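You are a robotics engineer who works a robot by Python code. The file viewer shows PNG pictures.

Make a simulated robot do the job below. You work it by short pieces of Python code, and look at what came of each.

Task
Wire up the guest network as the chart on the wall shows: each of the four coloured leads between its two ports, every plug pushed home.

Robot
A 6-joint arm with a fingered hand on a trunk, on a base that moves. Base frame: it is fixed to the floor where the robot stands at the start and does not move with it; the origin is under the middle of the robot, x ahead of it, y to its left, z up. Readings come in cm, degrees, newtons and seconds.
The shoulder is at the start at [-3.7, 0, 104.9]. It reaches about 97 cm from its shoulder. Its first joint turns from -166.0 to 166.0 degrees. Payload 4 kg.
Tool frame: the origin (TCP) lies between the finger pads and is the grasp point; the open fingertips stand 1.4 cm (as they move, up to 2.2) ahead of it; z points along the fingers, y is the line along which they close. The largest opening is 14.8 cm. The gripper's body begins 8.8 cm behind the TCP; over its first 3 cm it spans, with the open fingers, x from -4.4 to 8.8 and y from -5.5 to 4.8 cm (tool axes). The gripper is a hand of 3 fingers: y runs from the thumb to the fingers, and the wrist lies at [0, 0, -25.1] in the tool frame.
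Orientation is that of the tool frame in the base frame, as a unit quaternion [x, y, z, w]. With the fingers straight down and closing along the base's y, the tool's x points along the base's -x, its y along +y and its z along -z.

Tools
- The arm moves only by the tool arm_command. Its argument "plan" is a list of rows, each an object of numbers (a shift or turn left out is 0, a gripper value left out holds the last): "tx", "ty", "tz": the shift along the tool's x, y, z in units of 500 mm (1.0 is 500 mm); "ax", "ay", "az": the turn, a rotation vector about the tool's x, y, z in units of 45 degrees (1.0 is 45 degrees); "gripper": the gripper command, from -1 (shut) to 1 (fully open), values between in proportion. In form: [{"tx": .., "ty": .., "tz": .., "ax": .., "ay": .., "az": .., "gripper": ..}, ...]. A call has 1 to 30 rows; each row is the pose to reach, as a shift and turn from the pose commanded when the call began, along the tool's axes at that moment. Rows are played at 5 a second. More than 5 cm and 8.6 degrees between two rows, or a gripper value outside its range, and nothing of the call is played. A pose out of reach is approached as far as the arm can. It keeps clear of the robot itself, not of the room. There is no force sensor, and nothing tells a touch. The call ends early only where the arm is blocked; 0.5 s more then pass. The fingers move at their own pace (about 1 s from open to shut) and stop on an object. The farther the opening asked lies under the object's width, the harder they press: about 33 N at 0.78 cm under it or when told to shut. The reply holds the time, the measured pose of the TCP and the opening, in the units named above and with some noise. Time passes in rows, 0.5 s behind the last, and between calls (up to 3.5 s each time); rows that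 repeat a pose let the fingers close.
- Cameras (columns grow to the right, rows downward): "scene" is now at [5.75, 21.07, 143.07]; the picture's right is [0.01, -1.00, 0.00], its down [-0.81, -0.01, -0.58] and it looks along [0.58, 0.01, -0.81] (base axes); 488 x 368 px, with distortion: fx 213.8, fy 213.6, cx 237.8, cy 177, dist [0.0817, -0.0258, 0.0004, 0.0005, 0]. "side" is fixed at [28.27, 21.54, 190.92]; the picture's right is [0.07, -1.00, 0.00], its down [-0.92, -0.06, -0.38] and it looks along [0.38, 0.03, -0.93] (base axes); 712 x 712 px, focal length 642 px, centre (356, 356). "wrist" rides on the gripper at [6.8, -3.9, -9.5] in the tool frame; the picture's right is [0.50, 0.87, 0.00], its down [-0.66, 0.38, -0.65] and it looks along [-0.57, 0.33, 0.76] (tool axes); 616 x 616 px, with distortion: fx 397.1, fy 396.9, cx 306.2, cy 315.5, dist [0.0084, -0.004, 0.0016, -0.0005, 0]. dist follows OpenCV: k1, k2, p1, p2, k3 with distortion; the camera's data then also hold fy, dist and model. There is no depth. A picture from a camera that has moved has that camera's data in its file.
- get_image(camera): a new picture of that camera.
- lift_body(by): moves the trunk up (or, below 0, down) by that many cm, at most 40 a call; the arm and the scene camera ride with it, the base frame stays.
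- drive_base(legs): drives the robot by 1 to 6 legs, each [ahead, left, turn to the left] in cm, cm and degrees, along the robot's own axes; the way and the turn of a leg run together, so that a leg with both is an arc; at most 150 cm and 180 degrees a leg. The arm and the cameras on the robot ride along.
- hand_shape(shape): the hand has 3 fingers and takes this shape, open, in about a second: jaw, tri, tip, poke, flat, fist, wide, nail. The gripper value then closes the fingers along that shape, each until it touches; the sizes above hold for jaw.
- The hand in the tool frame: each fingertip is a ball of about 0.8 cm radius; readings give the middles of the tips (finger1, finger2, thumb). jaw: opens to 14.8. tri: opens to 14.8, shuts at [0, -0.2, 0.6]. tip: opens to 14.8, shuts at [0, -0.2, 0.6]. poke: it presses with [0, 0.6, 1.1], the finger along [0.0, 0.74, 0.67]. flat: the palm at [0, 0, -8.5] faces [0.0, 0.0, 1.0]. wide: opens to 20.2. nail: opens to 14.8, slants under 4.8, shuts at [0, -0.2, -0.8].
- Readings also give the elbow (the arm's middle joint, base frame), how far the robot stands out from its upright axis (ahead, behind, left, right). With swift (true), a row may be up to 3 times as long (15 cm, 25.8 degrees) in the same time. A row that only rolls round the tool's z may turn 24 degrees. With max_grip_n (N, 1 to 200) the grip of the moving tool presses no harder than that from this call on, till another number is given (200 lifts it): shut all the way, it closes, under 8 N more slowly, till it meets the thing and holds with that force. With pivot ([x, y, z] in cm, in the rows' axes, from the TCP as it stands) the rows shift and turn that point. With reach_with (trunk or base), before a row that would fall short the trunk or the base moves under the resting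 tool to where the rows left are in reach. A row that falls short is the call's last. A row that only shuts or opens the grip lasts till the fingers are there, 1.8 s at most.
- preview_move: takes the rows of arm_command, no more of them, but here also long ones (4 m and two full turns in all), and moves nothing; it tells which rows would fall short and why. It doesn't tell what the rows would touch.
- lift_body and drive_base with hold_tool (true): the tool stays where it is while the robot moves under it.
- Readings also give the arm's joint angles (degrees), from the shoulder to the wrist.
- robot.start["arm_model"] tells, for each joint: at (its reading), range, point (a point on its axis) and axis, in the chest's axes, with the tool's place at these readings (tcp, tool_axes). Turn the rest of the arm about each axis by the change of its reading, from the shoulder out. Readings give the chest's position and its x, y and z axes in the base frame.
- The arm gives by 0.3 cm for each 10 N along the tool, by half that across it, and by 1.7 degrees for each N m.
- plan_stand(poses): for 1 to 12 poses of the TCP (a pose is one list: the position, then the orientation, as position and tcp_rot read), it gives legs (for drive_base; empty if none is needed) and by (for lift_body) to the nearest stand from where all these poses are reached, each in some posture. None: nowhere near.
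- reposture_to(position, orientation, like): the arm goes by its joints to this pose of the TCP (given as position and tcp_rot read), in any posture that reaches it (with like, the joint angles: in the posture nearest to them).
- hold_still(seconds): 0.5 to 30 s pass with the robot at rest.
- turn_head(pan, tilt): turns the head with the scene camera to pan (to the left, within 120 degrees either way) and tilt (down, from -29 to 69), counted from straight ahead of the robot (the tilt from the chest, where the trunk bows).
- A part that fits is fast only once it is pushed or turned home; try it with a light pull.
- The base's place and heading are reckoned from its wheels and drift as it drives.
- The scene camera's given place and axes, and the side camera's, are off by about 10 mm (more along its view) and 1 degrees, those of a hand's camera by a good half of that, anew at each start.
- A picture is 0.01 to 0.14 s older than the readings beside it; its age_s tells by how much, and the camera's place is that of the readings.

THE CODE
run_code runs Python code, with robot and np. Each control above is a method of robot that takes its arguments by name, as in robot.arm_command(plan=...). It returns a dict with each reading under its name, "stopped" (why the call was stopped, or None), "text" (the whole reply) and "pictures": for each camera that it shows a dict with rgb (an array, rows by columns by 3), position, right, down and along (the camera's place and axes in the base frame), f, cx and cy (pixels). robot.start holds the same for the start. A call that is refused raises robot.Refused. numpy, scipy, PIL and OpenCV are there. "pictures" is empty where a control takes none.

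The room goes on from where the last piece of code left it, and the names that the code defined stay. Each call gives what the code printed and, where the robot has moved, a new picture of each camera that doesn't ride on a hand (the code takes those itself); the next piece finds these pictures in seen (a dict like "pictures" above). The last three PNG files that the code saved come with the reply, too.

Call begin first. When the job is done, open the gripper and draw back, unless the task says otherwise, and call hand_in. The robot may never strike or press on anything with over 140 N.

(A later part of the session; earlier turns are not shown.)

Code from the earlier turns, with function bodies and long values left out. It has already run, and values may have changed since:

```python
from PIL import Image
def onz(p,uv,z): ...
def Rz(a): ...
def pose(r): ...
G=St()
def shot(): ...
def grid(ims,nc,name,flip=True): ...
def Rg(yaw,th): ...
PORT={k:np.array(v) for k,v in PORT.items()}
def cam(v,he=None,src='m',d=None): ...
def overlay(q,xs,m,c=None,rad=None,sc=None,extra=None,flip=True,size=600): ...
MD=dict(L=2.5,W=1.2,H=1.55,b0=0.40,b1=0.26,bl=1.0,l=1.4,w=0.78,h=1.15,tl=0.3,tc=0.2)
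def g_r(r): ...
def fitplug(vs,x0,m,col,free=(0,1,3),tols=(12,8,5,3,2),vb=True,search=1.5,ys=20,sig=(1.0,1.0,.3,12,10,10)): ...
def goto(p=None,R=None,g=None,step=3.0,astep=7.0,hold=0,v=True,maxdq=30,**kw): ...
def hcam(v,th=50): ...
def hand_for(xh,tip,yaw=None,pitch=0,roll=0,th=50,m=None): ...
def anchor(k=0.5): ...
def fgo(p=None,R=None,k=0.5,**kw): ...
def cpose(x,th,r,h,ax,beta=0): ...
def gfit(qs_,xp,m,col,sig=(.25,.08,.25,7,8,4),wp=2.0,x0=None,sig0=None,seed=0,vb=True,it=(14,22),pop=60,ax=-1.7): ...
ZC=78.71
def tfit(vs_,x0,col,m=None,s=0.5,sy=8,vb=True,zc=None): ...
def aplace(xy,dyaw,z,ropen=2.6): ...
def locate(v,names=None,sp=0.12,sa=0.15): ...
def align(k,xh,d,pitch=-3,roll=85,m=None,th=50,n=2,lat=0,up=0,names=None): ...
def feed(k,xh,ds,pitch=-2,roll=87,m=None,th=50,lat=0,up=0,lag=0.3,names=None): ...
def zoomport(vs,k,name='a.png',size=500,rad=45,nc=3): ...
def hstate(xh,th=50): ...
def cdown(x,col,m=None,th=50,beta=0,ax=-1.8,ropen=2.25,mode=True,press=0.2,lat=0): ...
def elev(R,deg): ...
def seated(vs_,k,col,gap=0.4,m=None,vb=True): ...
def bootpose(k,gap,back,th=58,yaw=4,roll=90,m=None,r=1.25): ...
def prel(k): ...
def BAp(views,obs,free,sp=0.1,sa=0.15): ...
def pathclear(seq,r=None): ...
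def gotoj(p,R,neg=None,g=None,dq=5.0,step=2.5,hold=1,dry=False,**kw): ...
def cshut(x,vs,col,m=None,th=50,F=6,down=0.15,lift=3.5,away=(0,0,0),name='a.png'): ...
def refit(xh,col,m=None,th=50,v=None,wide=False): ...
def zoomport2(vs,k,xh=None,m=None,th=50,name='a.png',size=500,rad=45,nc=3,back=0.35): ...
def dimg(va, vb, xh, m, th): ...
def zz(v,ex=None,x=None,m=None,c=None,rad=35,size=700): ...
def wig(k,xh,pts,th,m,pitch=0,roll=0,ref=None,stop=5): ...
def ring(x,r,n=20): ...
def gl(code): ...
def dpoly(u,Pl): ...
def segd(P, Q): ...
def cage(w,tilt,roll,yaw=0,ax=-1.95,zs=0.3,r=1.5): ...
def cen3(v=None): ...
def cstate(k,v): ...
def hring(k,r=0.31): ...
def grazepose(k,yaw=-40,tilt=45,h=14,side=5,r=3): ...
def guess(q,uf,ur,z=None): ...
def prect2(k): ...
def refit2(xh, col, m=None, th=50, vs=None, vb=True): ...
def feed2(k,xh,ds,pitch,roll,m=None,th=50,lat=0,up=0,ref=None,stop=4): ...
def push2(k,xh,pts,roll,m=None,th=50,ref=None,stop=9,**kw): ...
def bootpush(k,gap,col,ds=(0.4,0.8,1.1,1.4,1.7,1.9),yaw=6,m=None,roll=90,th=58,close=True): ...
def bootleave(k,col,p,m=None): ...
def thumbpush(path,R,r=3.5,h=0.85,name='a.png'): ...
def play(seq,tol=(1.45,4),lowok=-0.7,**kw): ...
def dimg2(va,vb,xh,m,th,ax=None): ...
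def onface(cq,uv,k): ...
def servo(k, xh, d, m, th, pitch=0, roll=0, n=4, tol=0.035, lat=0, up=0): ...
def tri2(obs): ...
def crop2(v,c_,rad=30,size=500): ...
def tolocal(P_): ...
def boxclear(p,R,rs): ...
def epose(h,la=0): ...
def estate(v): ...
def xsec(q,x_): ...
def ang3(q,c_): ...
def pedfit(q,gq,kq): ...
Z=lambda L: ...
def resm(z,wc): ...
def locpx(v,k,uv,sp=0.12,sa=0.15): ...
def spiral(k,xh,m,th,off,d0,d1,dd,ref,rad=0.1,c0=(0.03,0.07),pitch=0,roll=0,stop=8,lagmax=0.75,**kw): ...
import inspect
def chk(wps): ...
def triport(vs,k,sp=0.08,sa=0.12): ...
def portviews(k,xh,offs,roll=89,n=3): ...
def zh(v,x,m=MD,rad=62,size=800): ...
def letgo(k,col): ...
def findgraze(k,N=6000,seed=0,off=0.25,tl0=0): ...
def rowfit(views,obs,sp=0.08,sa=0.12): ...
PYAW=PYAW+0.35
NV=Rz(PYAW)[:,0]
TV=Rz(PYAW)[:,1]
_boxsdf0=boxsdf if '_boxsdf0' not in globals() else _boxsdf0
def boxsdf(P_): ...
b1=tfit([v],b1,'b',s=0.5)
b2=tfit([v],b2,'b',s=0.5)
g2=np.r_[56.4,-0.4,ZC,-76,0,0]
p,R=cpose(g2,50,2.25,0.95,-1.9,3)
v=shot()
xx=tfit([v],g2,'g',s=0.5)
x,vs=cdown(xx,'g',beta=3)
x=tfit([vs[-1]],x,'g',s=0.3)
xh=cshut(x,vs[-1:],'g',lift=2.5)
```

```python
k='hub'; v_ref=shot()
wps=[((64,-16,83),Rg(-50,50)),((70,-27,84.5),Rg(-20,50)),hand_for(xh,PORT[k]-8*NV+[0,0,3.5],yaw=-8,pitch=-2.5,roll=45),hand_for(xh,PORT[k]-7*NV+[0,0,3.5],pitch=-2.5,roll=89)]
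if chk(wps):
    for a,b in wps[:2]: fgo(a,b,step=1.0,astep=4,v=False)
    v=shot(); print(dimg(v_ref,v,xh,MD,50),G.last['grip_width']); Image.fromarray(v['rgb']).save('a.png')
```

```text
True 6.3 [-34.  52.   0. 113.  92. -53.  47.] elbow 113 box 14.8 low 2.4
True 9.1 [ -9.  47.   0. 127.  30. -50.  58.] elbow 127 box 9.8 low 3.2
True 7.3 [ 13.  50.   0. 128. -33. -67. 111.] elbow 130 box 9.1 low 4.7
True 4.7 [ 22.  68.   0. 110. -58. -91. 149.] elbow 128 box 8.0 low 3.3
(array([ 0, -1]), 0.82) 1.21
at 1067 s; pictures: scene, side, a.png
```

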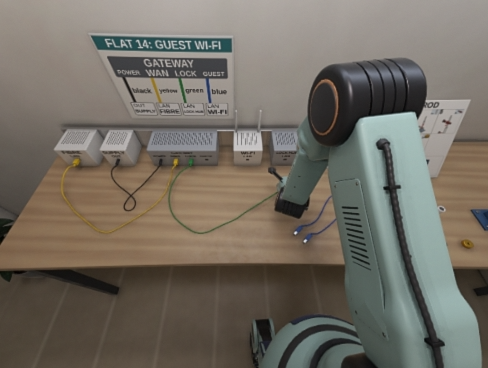

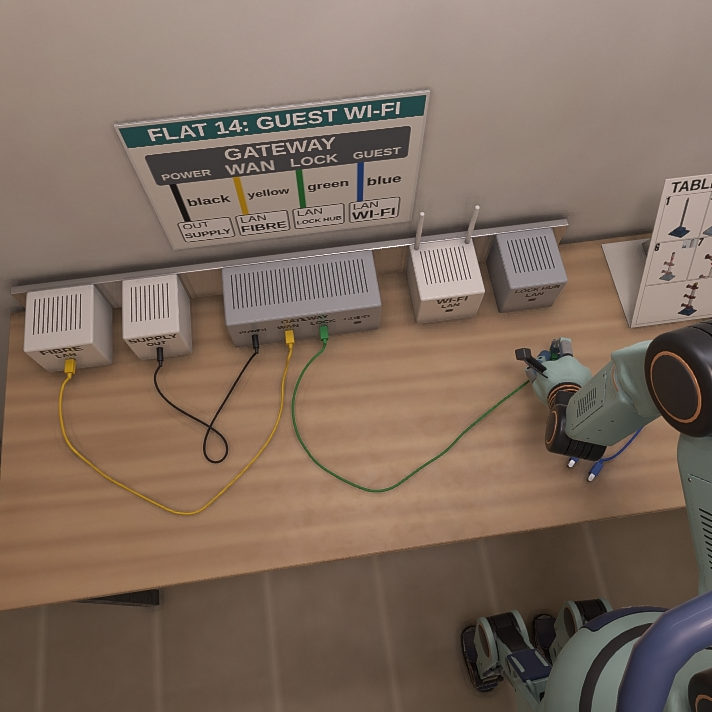

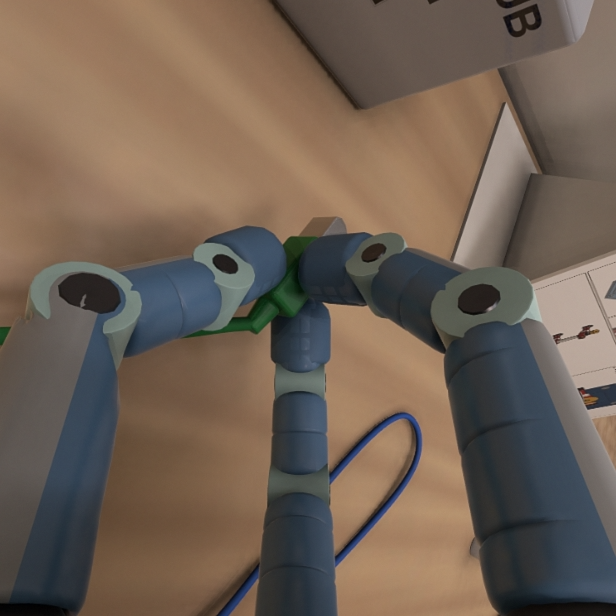

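```python
for a,b in wps[2:]: fgo(a,b,step=1.2,astep=4,v=False)
fgo(hold=2)
xh2,v=refit(xh,'g',wide=True); print(xh,hstate(xh2)); xh=xh2
vsH=[v]+portviews(k,xh,[(-9,5.5,2.0),(-2.3,4.5,1.2),(-2.3,2.5,4.5),(-4,-1,2),(-2,0,0.8)],n=1)
Ph=triport(vsH,k)
grid(vsH,3,'a.png',False)
```

```text
at [ 71.79 -27.18  86.68] err [-0.    0.06  0.03] ang 0.34 w 1.21 q [22.1, 68.1, 0.0, 109.9, -58.0, -91.0, 148.6]
gfit [ 1.89 -0.09 -0.8  -1.84 -2.15  3.14] tip [ 3.24 -0.14 -0.85] score 180.3
[ 1.86 -0.14 -0.96 -0.39 -3.62  0.1 ] [-1.06  0.15  1.27 -1.78 -1.41 -0.06 -1.83  1.14 -0.19]
0 [ 82.07 -26.53  82.8 ] (np.float64(1.3333333333333333), np.float64(0.9333333333333333)) [ 66.74 -35.6   93.24]
2 [ 82.07 -26.52  82.77] (np.float64(1.3), np.float64(0.9)) [ 71.83 -31.01  91.47]
4 [ 82.07 -26.58  82.81] (np.float64(1.3), np.float64(0.9)) [ 69.9  -36.34  92.3 ]
5 [ 82.07 -26.55  82.8 ] (np.float64(1.3), np.float64(0.9)) [ 71.93 -35.38  90.98]
hub [ 82.12 -26.51  82.75] delta [ 0.06  0.11 -0.09] sd [0.26 0.17 0.2 ] cost 0.07567561593072827
at 1080 s; pictures: scene, side, a.png
```

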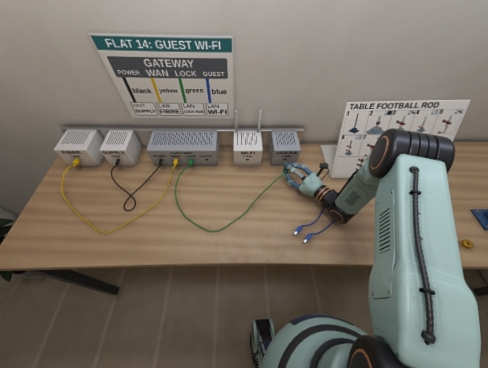

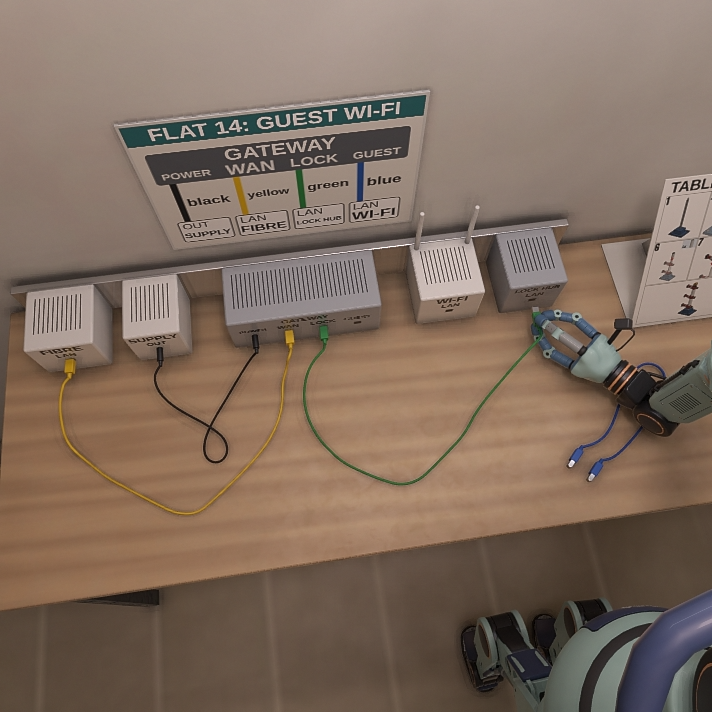

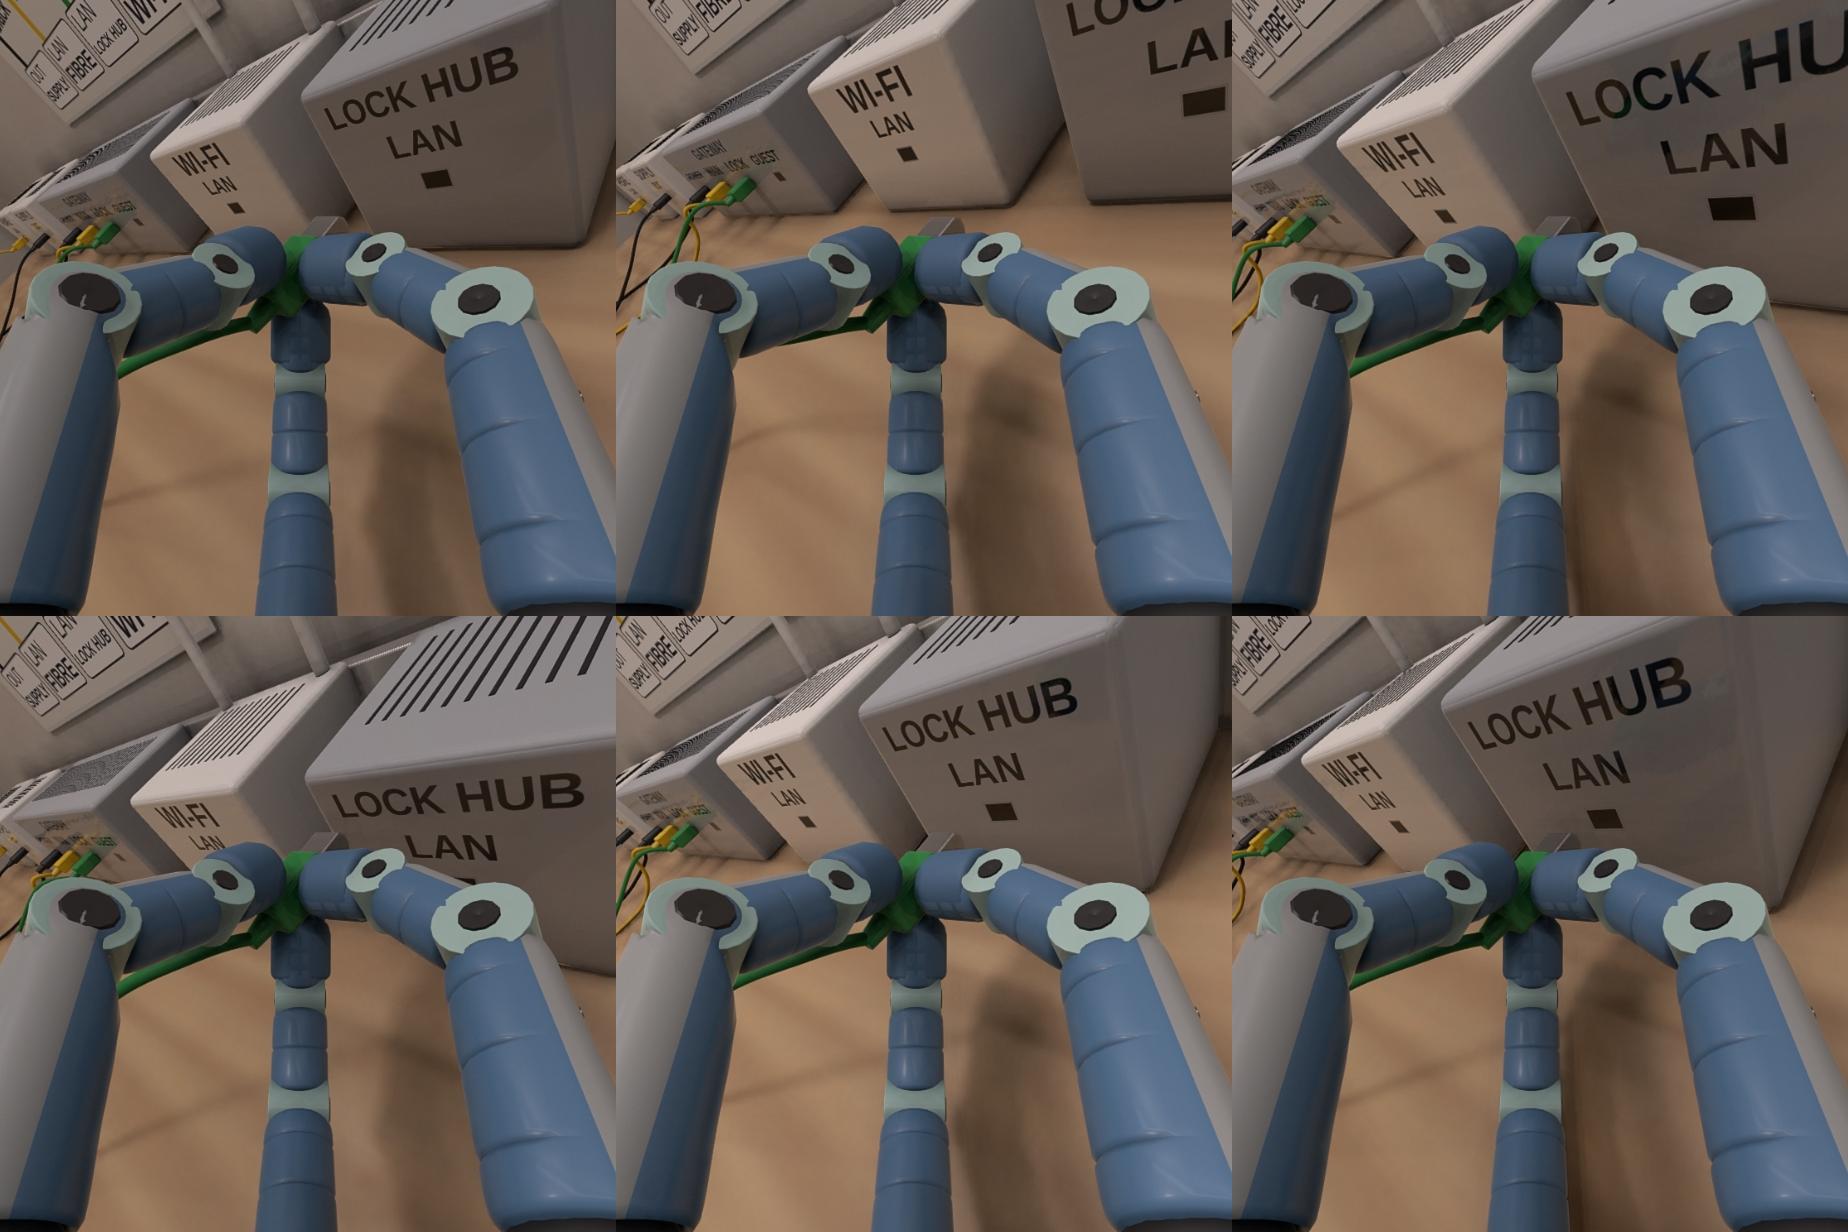

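```python
PORT['hub']=np.array([82.07,-26.55,82.8])
vv=[vsH[1],vsH[-1],vsH[3]]
xa=refit2(xh,'g',vs=vv); print(hstate(xa))
xb=gfit([hcam(v) for v in vv],xa,MD,'g',sig=(.3,.06,.3,6,9,6),sig0=(.08,.05,.12,2,3,2.5),it=(10,18),pop=50); print(hstate(xb))
grid([zh(vv[0],xa),zh(vv[0],xb)],2,'a.png',False)
for pt,ro in((-2,90),(-2,88),(-3.5,89),(0,90)):
    print(pt,ro,boxclear(*hand_for(xa,PORT[k]+1.4*NV,pitch=pt,roll=ro),[1.5]*3))
```

```text
gfit [ 1.98 -0.18 -0.94 -0.76 -0.57  4.42] tip [ 3.33 -0.2  -0.96] score 158.0
[-1.12  0.3   1.43 -1.9  -1.27  0.15 -1.91  1.27 -0.03]
gfit [ 1.92 -0.12 -0.85 -1.68 -1.98  4.48] tip [ 3.26 -0.16 -0.9 ] score 162.6
[-1.09  0.22  1.32 -1.81 -1.37  0.02 -1.86  1.17 -0.16]
-2 90 (-0.39, 0, -0.2, 6)
-2 88 (-0.39, 0, -0.13, 6)
-3.5 89 (-0.4, 0, 0.05, 6)
0 90 (-0.37, 0, -0.47, 6)
at 1080 s; pictures: a.png
```

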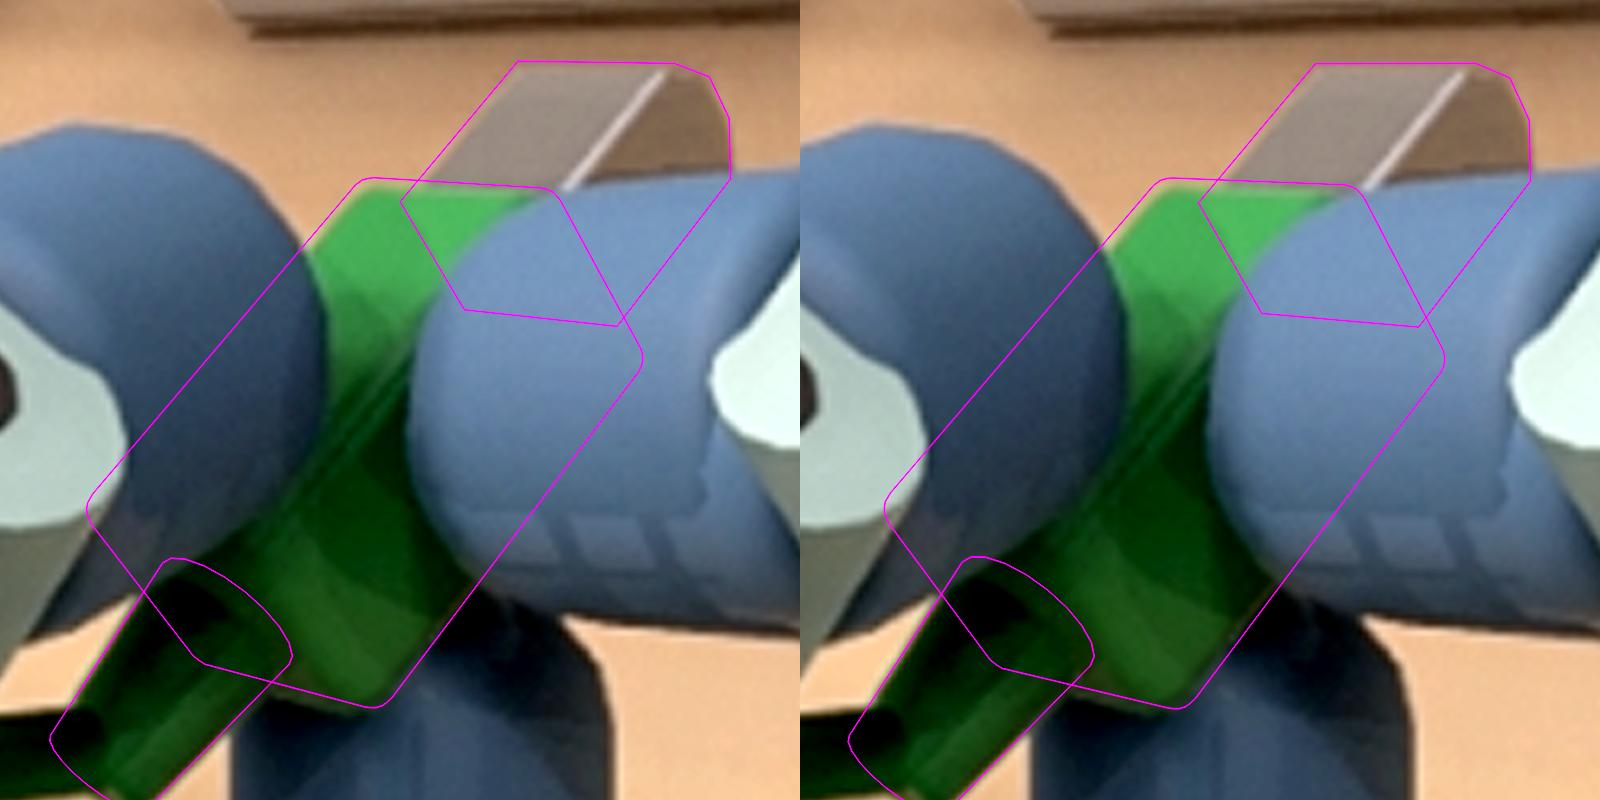

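```python
xh=(xa+xb)/2; xh[0]-=0.03
v=align(k,xh,-1.3,pitch=-4,roll=89,up=0.3,n=1,names=['hub'])
v=align(k,xh,-1.1,pitch=-4,roll=89,n=2,names=['hub'])
vs=feed(k,xh,[-0.5,-0.15],pitch=-4,roll=89,names=['hub','wifi'])
print(dimg(vv[1],vs[-1],xh,MD,50))
grid([zz(q,[prect2(k)],c=PORT[k]-0.3*NV,rad=40,size=600) for q in (v,vs[0],vs[1])],3,'a.png',False)
```

```text
rel [-1.19  0.2   0.43] [-0.   -4.07 89.25] ['hub'] [-0.07  0.05 -0.03] meas-cmd [0.18 0.15 0.15]
rel [-1.09 -0.01  0.04] [ 0.01 -4.   89.25] ['hub'] [-0.07  0.12  0.05] meas-cmd [ 0.08 -0.13 -0.01]
rel [-1.11 -0.09  0.02] [-0.   -3.94 88.76] ['hub'] [-0.03  0.01 -0.02] meas-cmd [ 0.03 -0.11  0.04]
-0.5 [-0.54 -0.03 -0.11] [-0.1  -4.   89.39] ['hub', 'wifi'] w 1.21
-0.15 [-0.19 -0.12 -0.01] [ 0.02 -4.   89.23] ['wifi'] w 1.21
(array([0, 0]), 1.0)
at 1084 s; pictures: scene, side, a.png
```

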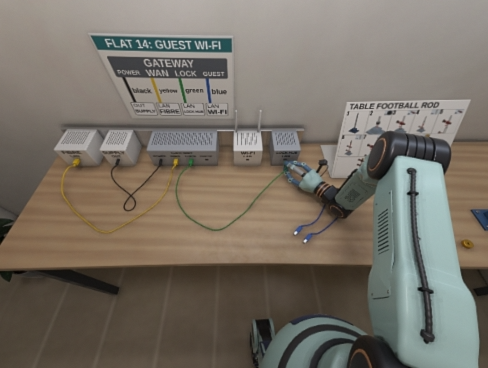

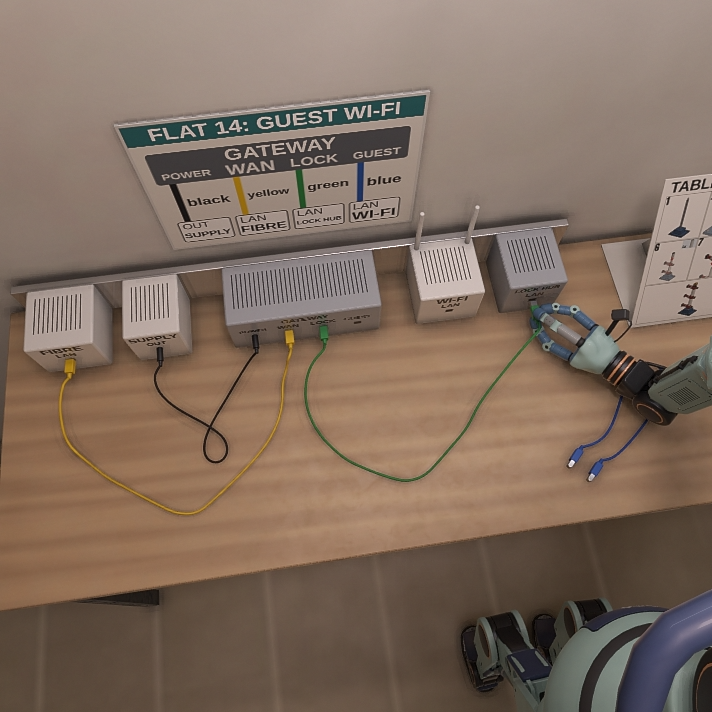

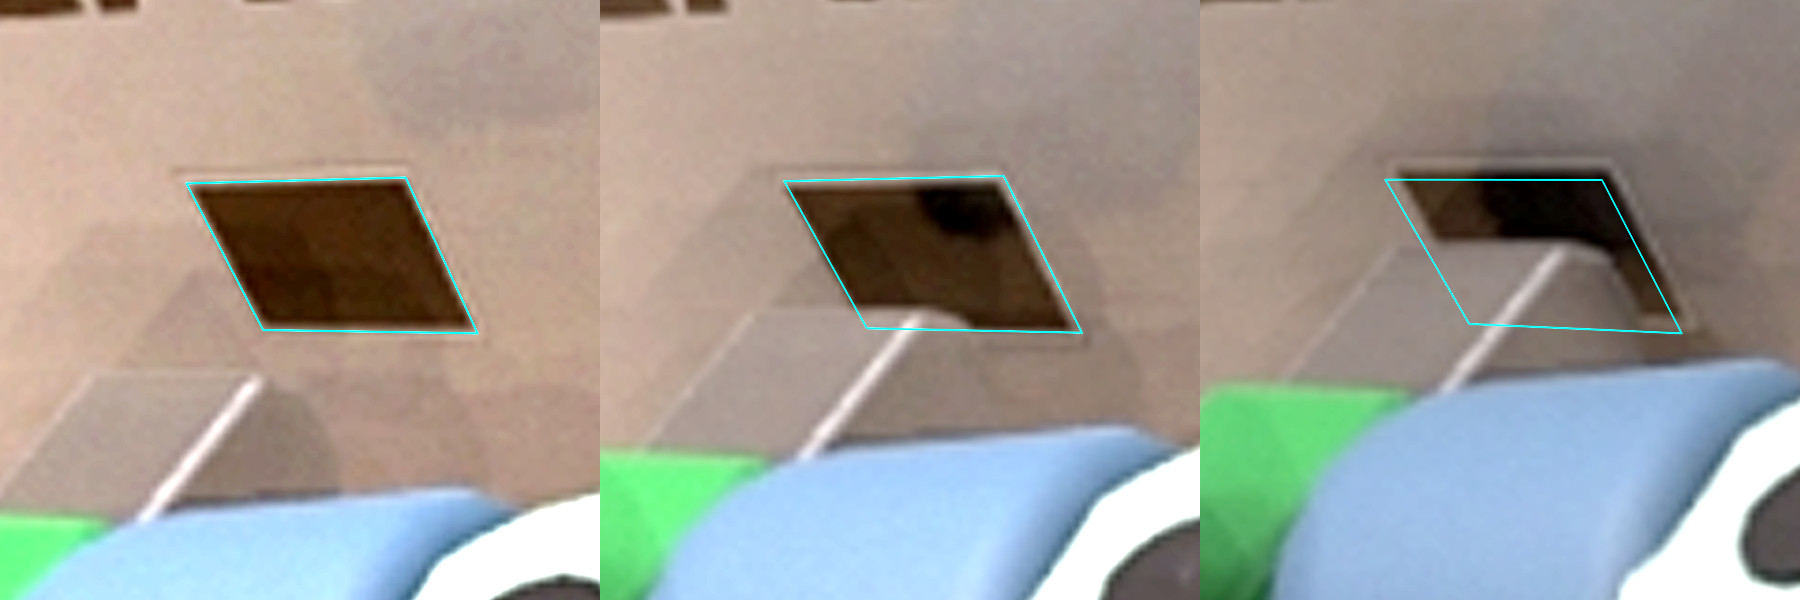

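```python
v0=vs[-1]
o=feed2(k,xh,[0.05,0.2,0.35,0.5,0.7],-3.8,89.3,lat=0.05,ref=v0)
grid([zz(q,None,c=PORT[k]-0.3*NV,rad=40,size=500) for q in o],3,'a.png',False)
```

```text
0.05 [ 0.04  0.07 -0.04] [ 0.04 -4.06 89.24] 1 w 1.21 (array([0, 0]), 1.0)
0.2 [ 0.24  0.04 -0.05] [ 0.08 -3.93 89.34] 1 w 1.21 (array([0, 0]), 0.99)
0.35 [ 0.29 -0.02 -0.02] [-0.01 -3.96 89.31] 1 w 1.08 (array([-1, -1]), 0.99)
0.5 [ 0.39 -0.07  0.02] [ 0.05 -4.02 89.25] 1 w 1.15 (array([-3, -1]), 0.98)
0.7 [ 0.45 -0.16 -0.01] [ 0.03 -3.54 89.39] 1 w 1.19 (array([-5,  1]), 0.98)
slip
at 1088 s; pictures: scene, side, a.png
```

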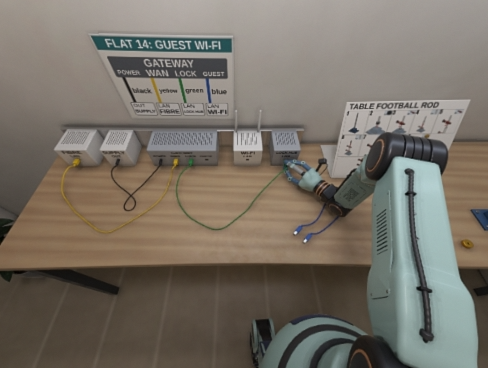

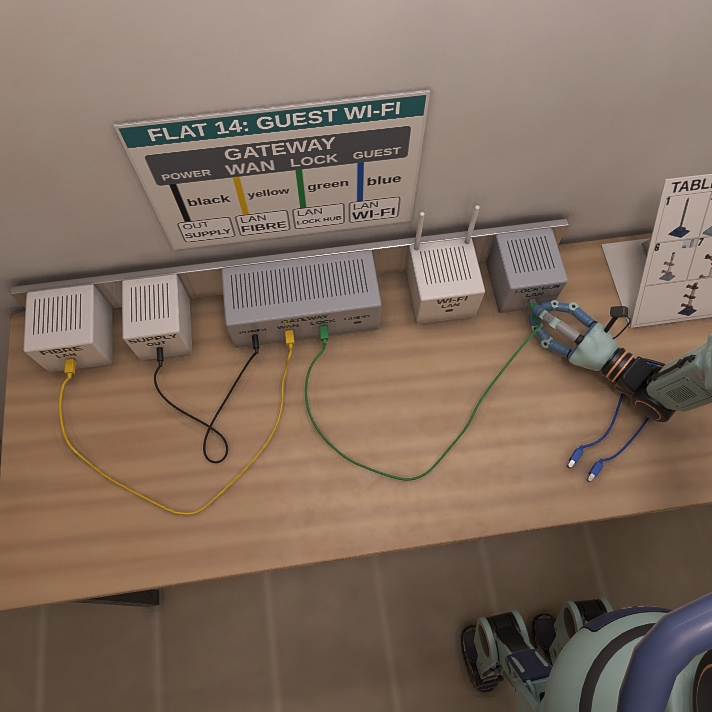

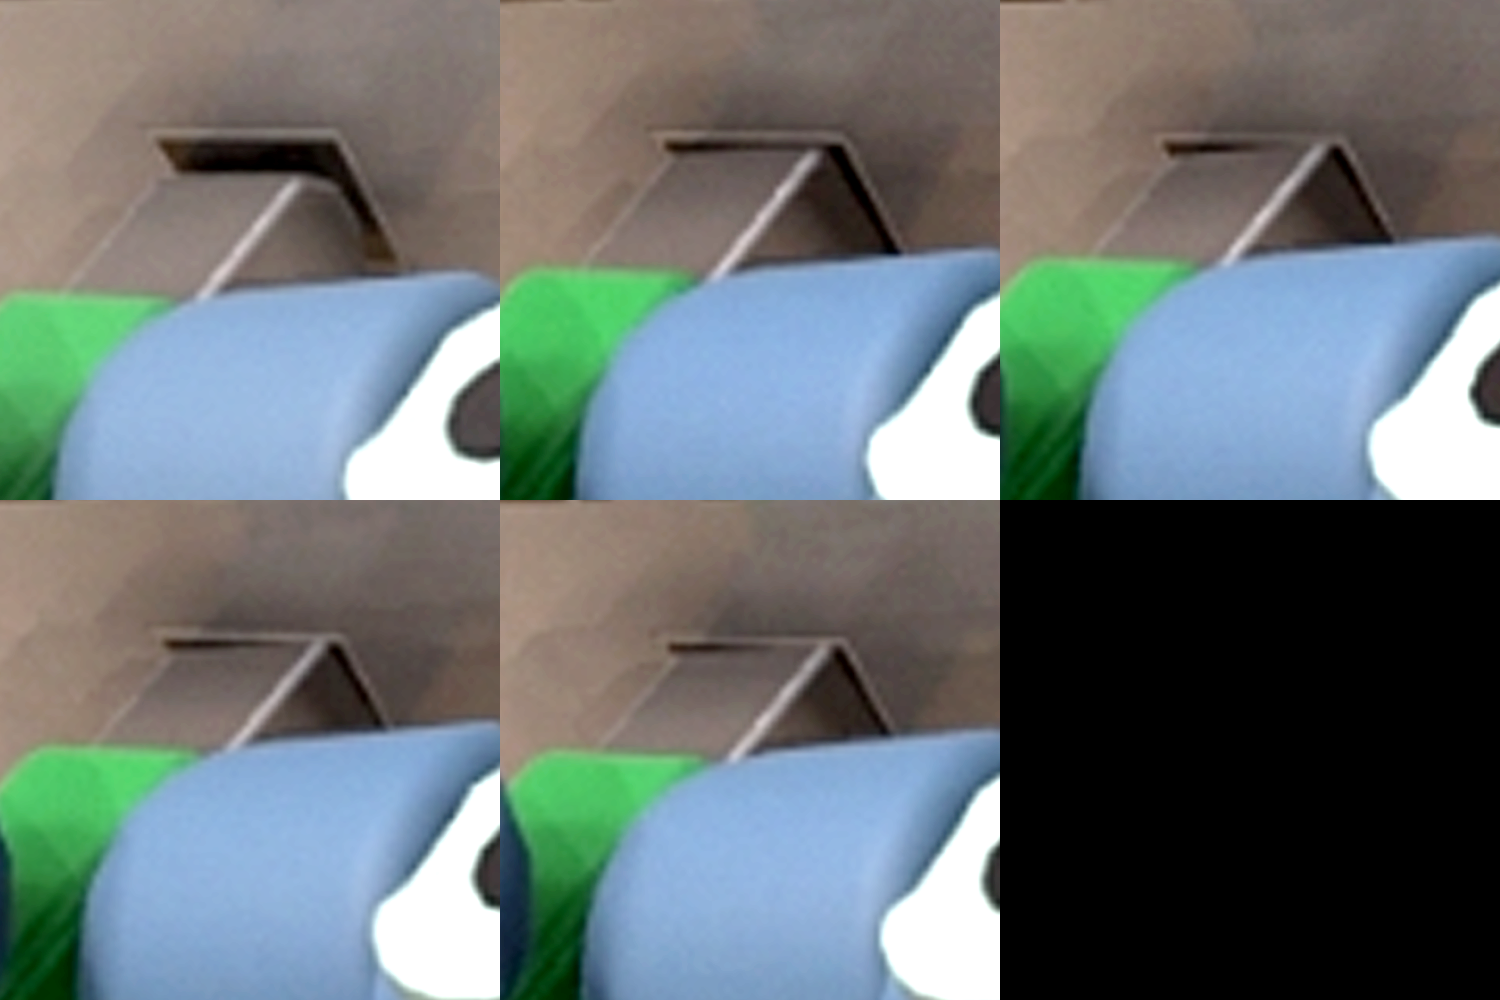

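```python
print(boxclear(*hand_for(xh,PORT[k]+1.0*NV,pitch=-3.5,roll=92.5),[1.3]*3))
o=push2(k,xh,[(0.3,0.03,-0.02,-3.8),(0.45,0.03,-0.03,-3.5),(0.6,0.03,-0.03,-3.5),(0.75,0.03,-0.03,-3.5)],92.3,ref=v0,stop=8)
grid([zz(q,None,c=PORT[k]-0.3*NV,rad=40,size=450) for q in o],4,'a.png',False)
```

```text
(0.09, 0, 0.03, 6)
(0.3, 0.03, -0.02, -3.8) [ 0.49 -0.16 -0.22] [-0.01 -3.65 92.49] 0 w 1.27 (array([0, 1]), 0.96)
(0.45, 0.03, -0.03, -3.5) [ 0.31 -0.11 -0.09] [ 0.07 -3.56 92.45] 1 w 1.07 (array([-1,  1]), 0.95)
(0.6, 0.03, -0.03, -3.5) [ 0.45 -0.08 -0.09] [ 0.08 -3.51 92.56] 1 w 1.04 (array([-2,  2]), 0.95)
(0.75, 0.03, -0.03, -3.5) [ 0.57  0.01 -0.07] [ 0.06 -3.52 92.4 ] 1 w 1.22 (array([-2,  2]), 0.94)
at 1092 s; pictures: scene, side, a.png
```

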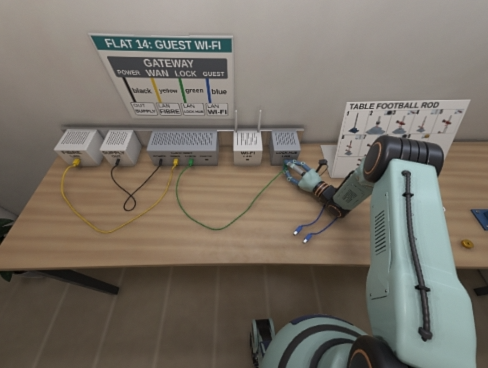

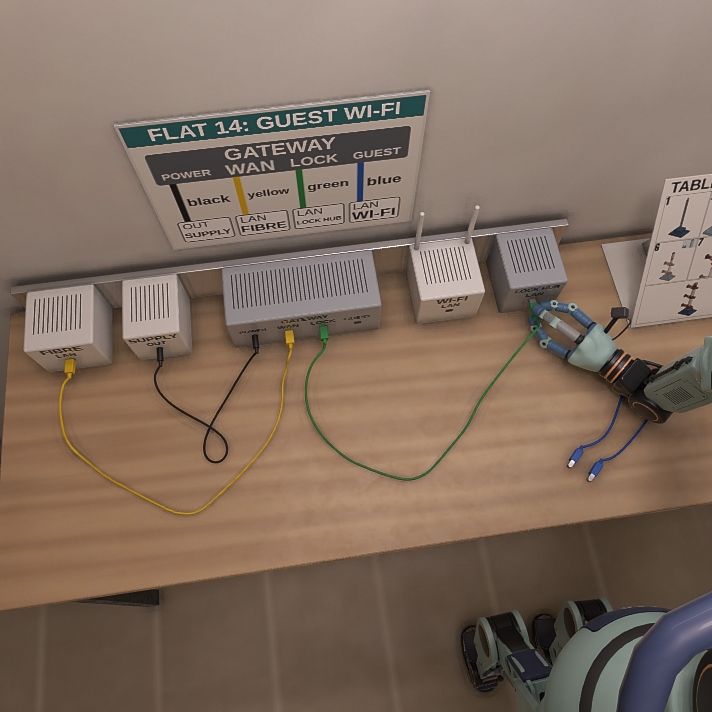

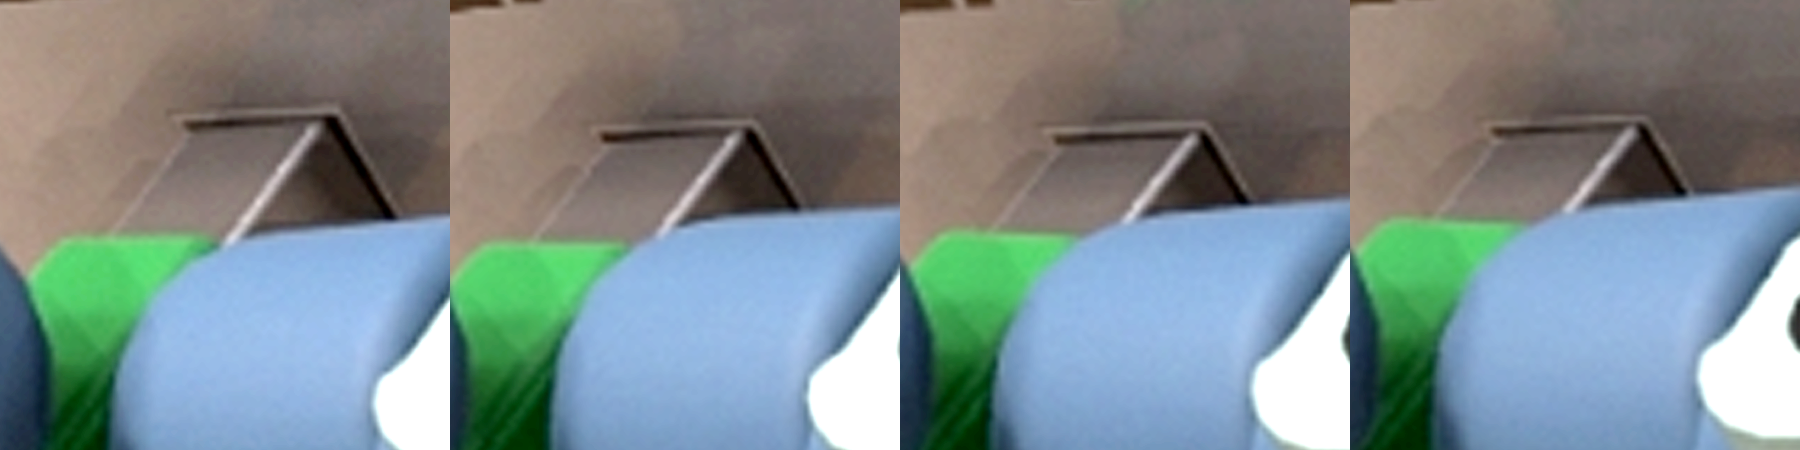

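```python
o=push2(k,xh,[(0.8,0.0,-0.03,-3),(0.95,0,-0.03,-2.8),(1.15,0,-0.03,-2.8),(1.4,0,-0.03,-2.8),(1.1,0,-0.03,-2.8)],92.3,ref=v0,max_grip_n=12,stop=11)
grid([zz(q,None,c=PORT[k]-0.8*NV,rad=60,size=500) for q in o],3,'a.png',False)
```

```text
(0.8, 0.0, -0.03, -3) [ 0.66 -0.16 -0.04] [ 0.02 -3.22 92.46] 1 w 1.22 (array([-1,  4]), 0.94)
(0.95, 0, -0.03, -2.8) [ 0.81 -0.15 -0.06] [-0.12 -2.7  92.49] 1 w 1.22 (array([-1,  4]), 0.95)
(1.15, 0, -0.03, -2.8) [ 0.94 -0.15 -0.1 ] [-0.13 -2.69 92.52] 1 w 1.22 (array([-2,  5]), 0.94)
(1.4, 0, -0.03, -2.8) [ 1.12 -0.16 -0.09] [ 0.02 -2.69 92.56] 1 w 1.25 (array([-3,  5]), 0.92)
(1.1, 0, -0.03, -2.8) [ 1.02 -0.25 -0.05] [-0.16 -2.63 92.5 ] 1 w 1.22 (array([-2,  5]), 0.95)
at 1095 s; pictures: scene, side, a.png
```

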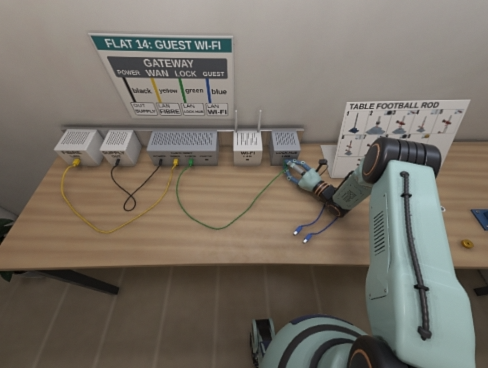

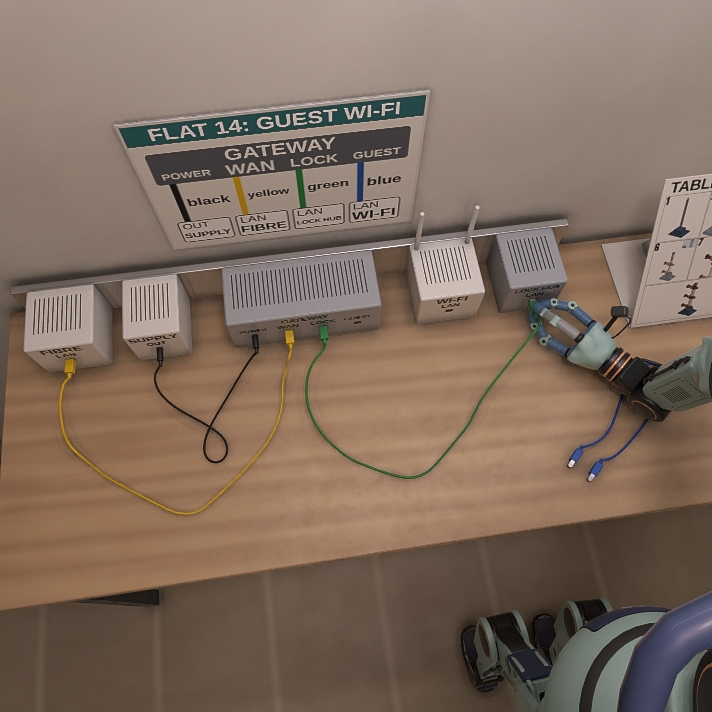

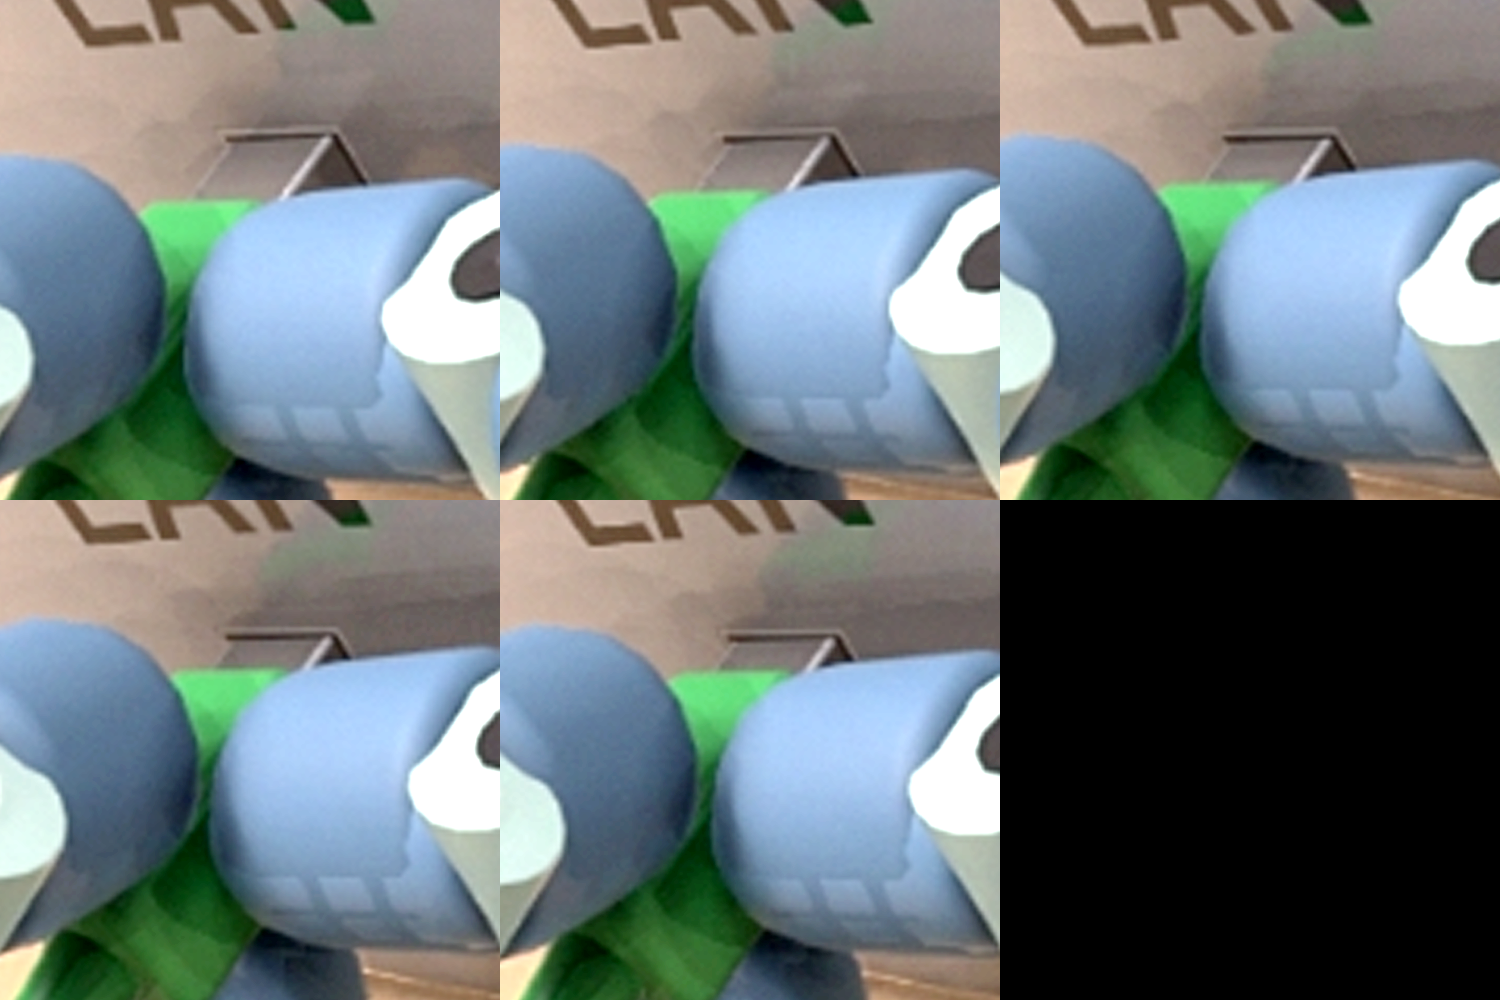

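```python
gap,xs_=letgo(k,'g')
```

```text
hub gap 0.41 off [-0.03 -0.  ] ang [-1.71  2.14 88.05]
hub gap 0.42 off [-0.01  0.1 ] ang [-2.24  2.28 89.13]
at 1099 s; pictures: scene, side, a.png
```

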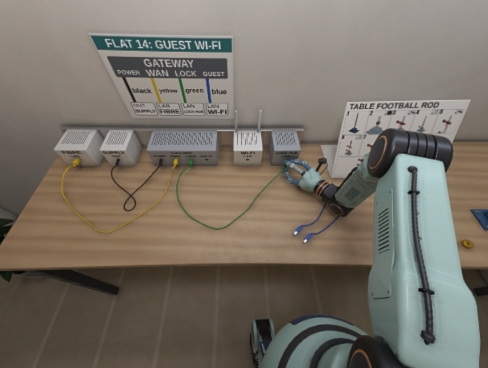

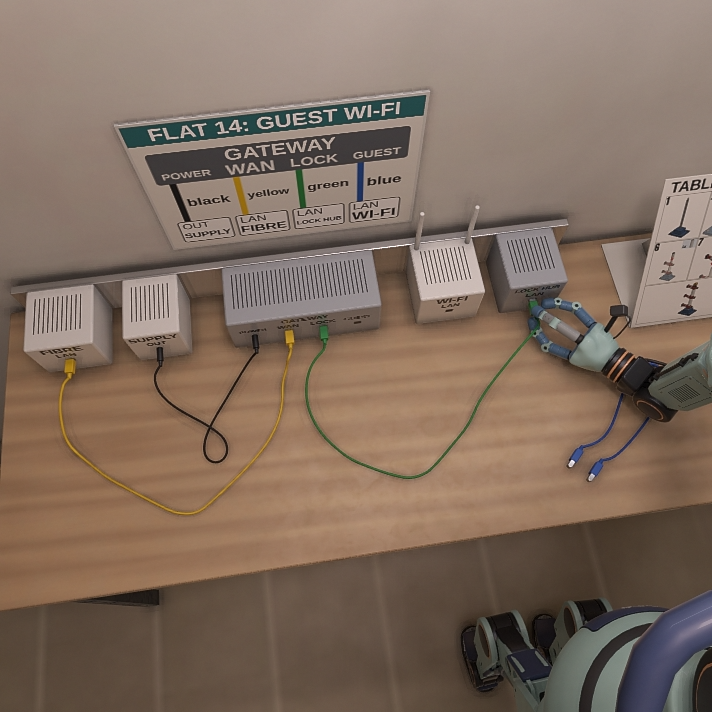

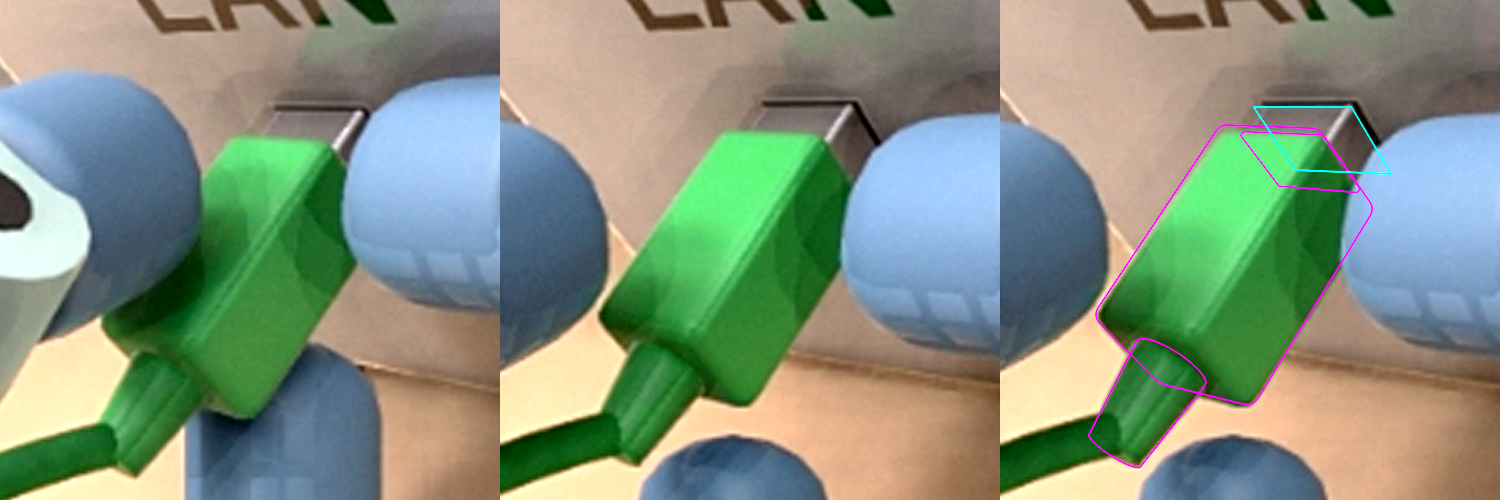

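```python
def bootpush2(k,gap,col,lat=-0.15,ds=(0.4,0.8,1.1,1.4,1.7),yaw=6,roll=90,th=58):
    p,R=bootpose(k,gap,0.95,yaw=yaw,roll=roll,th=th); p=p+[0,0,0.12]+lat*TV
    print(boxclear(p,R,[1.2]*3),boxclear(p,R,[2.1]*3))
    goto(p,R,step=0.4,astep=3,hold=1,v=False); v=locate(shot()); e=v['pt']-G.p; print('off',e,v['ob']); G.p=G.p+0.6*e
    goto(p,R,hold=1,v=False); va=shot()
    r=goto(g=g_r(0.9),hold=4,max_grip_n=6,v=False); print('w',r['grip_width'],Rz(PYAW).T@(pose(r)[0]-p)); out=[va,shot()]
    for d in ds:
        r=goto(p+d*NV,step=0.2,hold=1,v=False); v=locate(shot()); out.append(v); e=Rz(PYAW).T@(v['pt']-p); print(d,e,'lag %.2f'%(d-e[0]),'w',r['grip_width'],len(v['ob']))
        if d-e[0]>0.9: break
    return p,out
pb,vs=bootpush2(k,0.43,'g')
grid([zz(q,None,c=PORT[k]-1.8*NV,rad=80,size=450) for q in vs],4,'a.png',False)
```

```text
(2.01, 0, 0.2, 6) (1.54, 0, -0.36, 6)
off [-0.04 -0.11 -0.05] ['wifi']
w 0.02 [-0.12 -0.21  0.02]
0.4 [ 0.03 -0.08  0.05] lag 0.37 w 0.02 1
0.8 [ 0.2  -0.05  0.03] lag 0.60 w 0.02 1
1.1 [0.61 0.02 0.08] lag 0.49 w 0.02 1
1.4 [0.64 0.01 0.11] lag 0.76 w 0.02 1
1.7 [ 0.75 -0.05  0.09] lag 0.95 w 0.02 1
at 1107 s; pictures: scene, side, a.png
```

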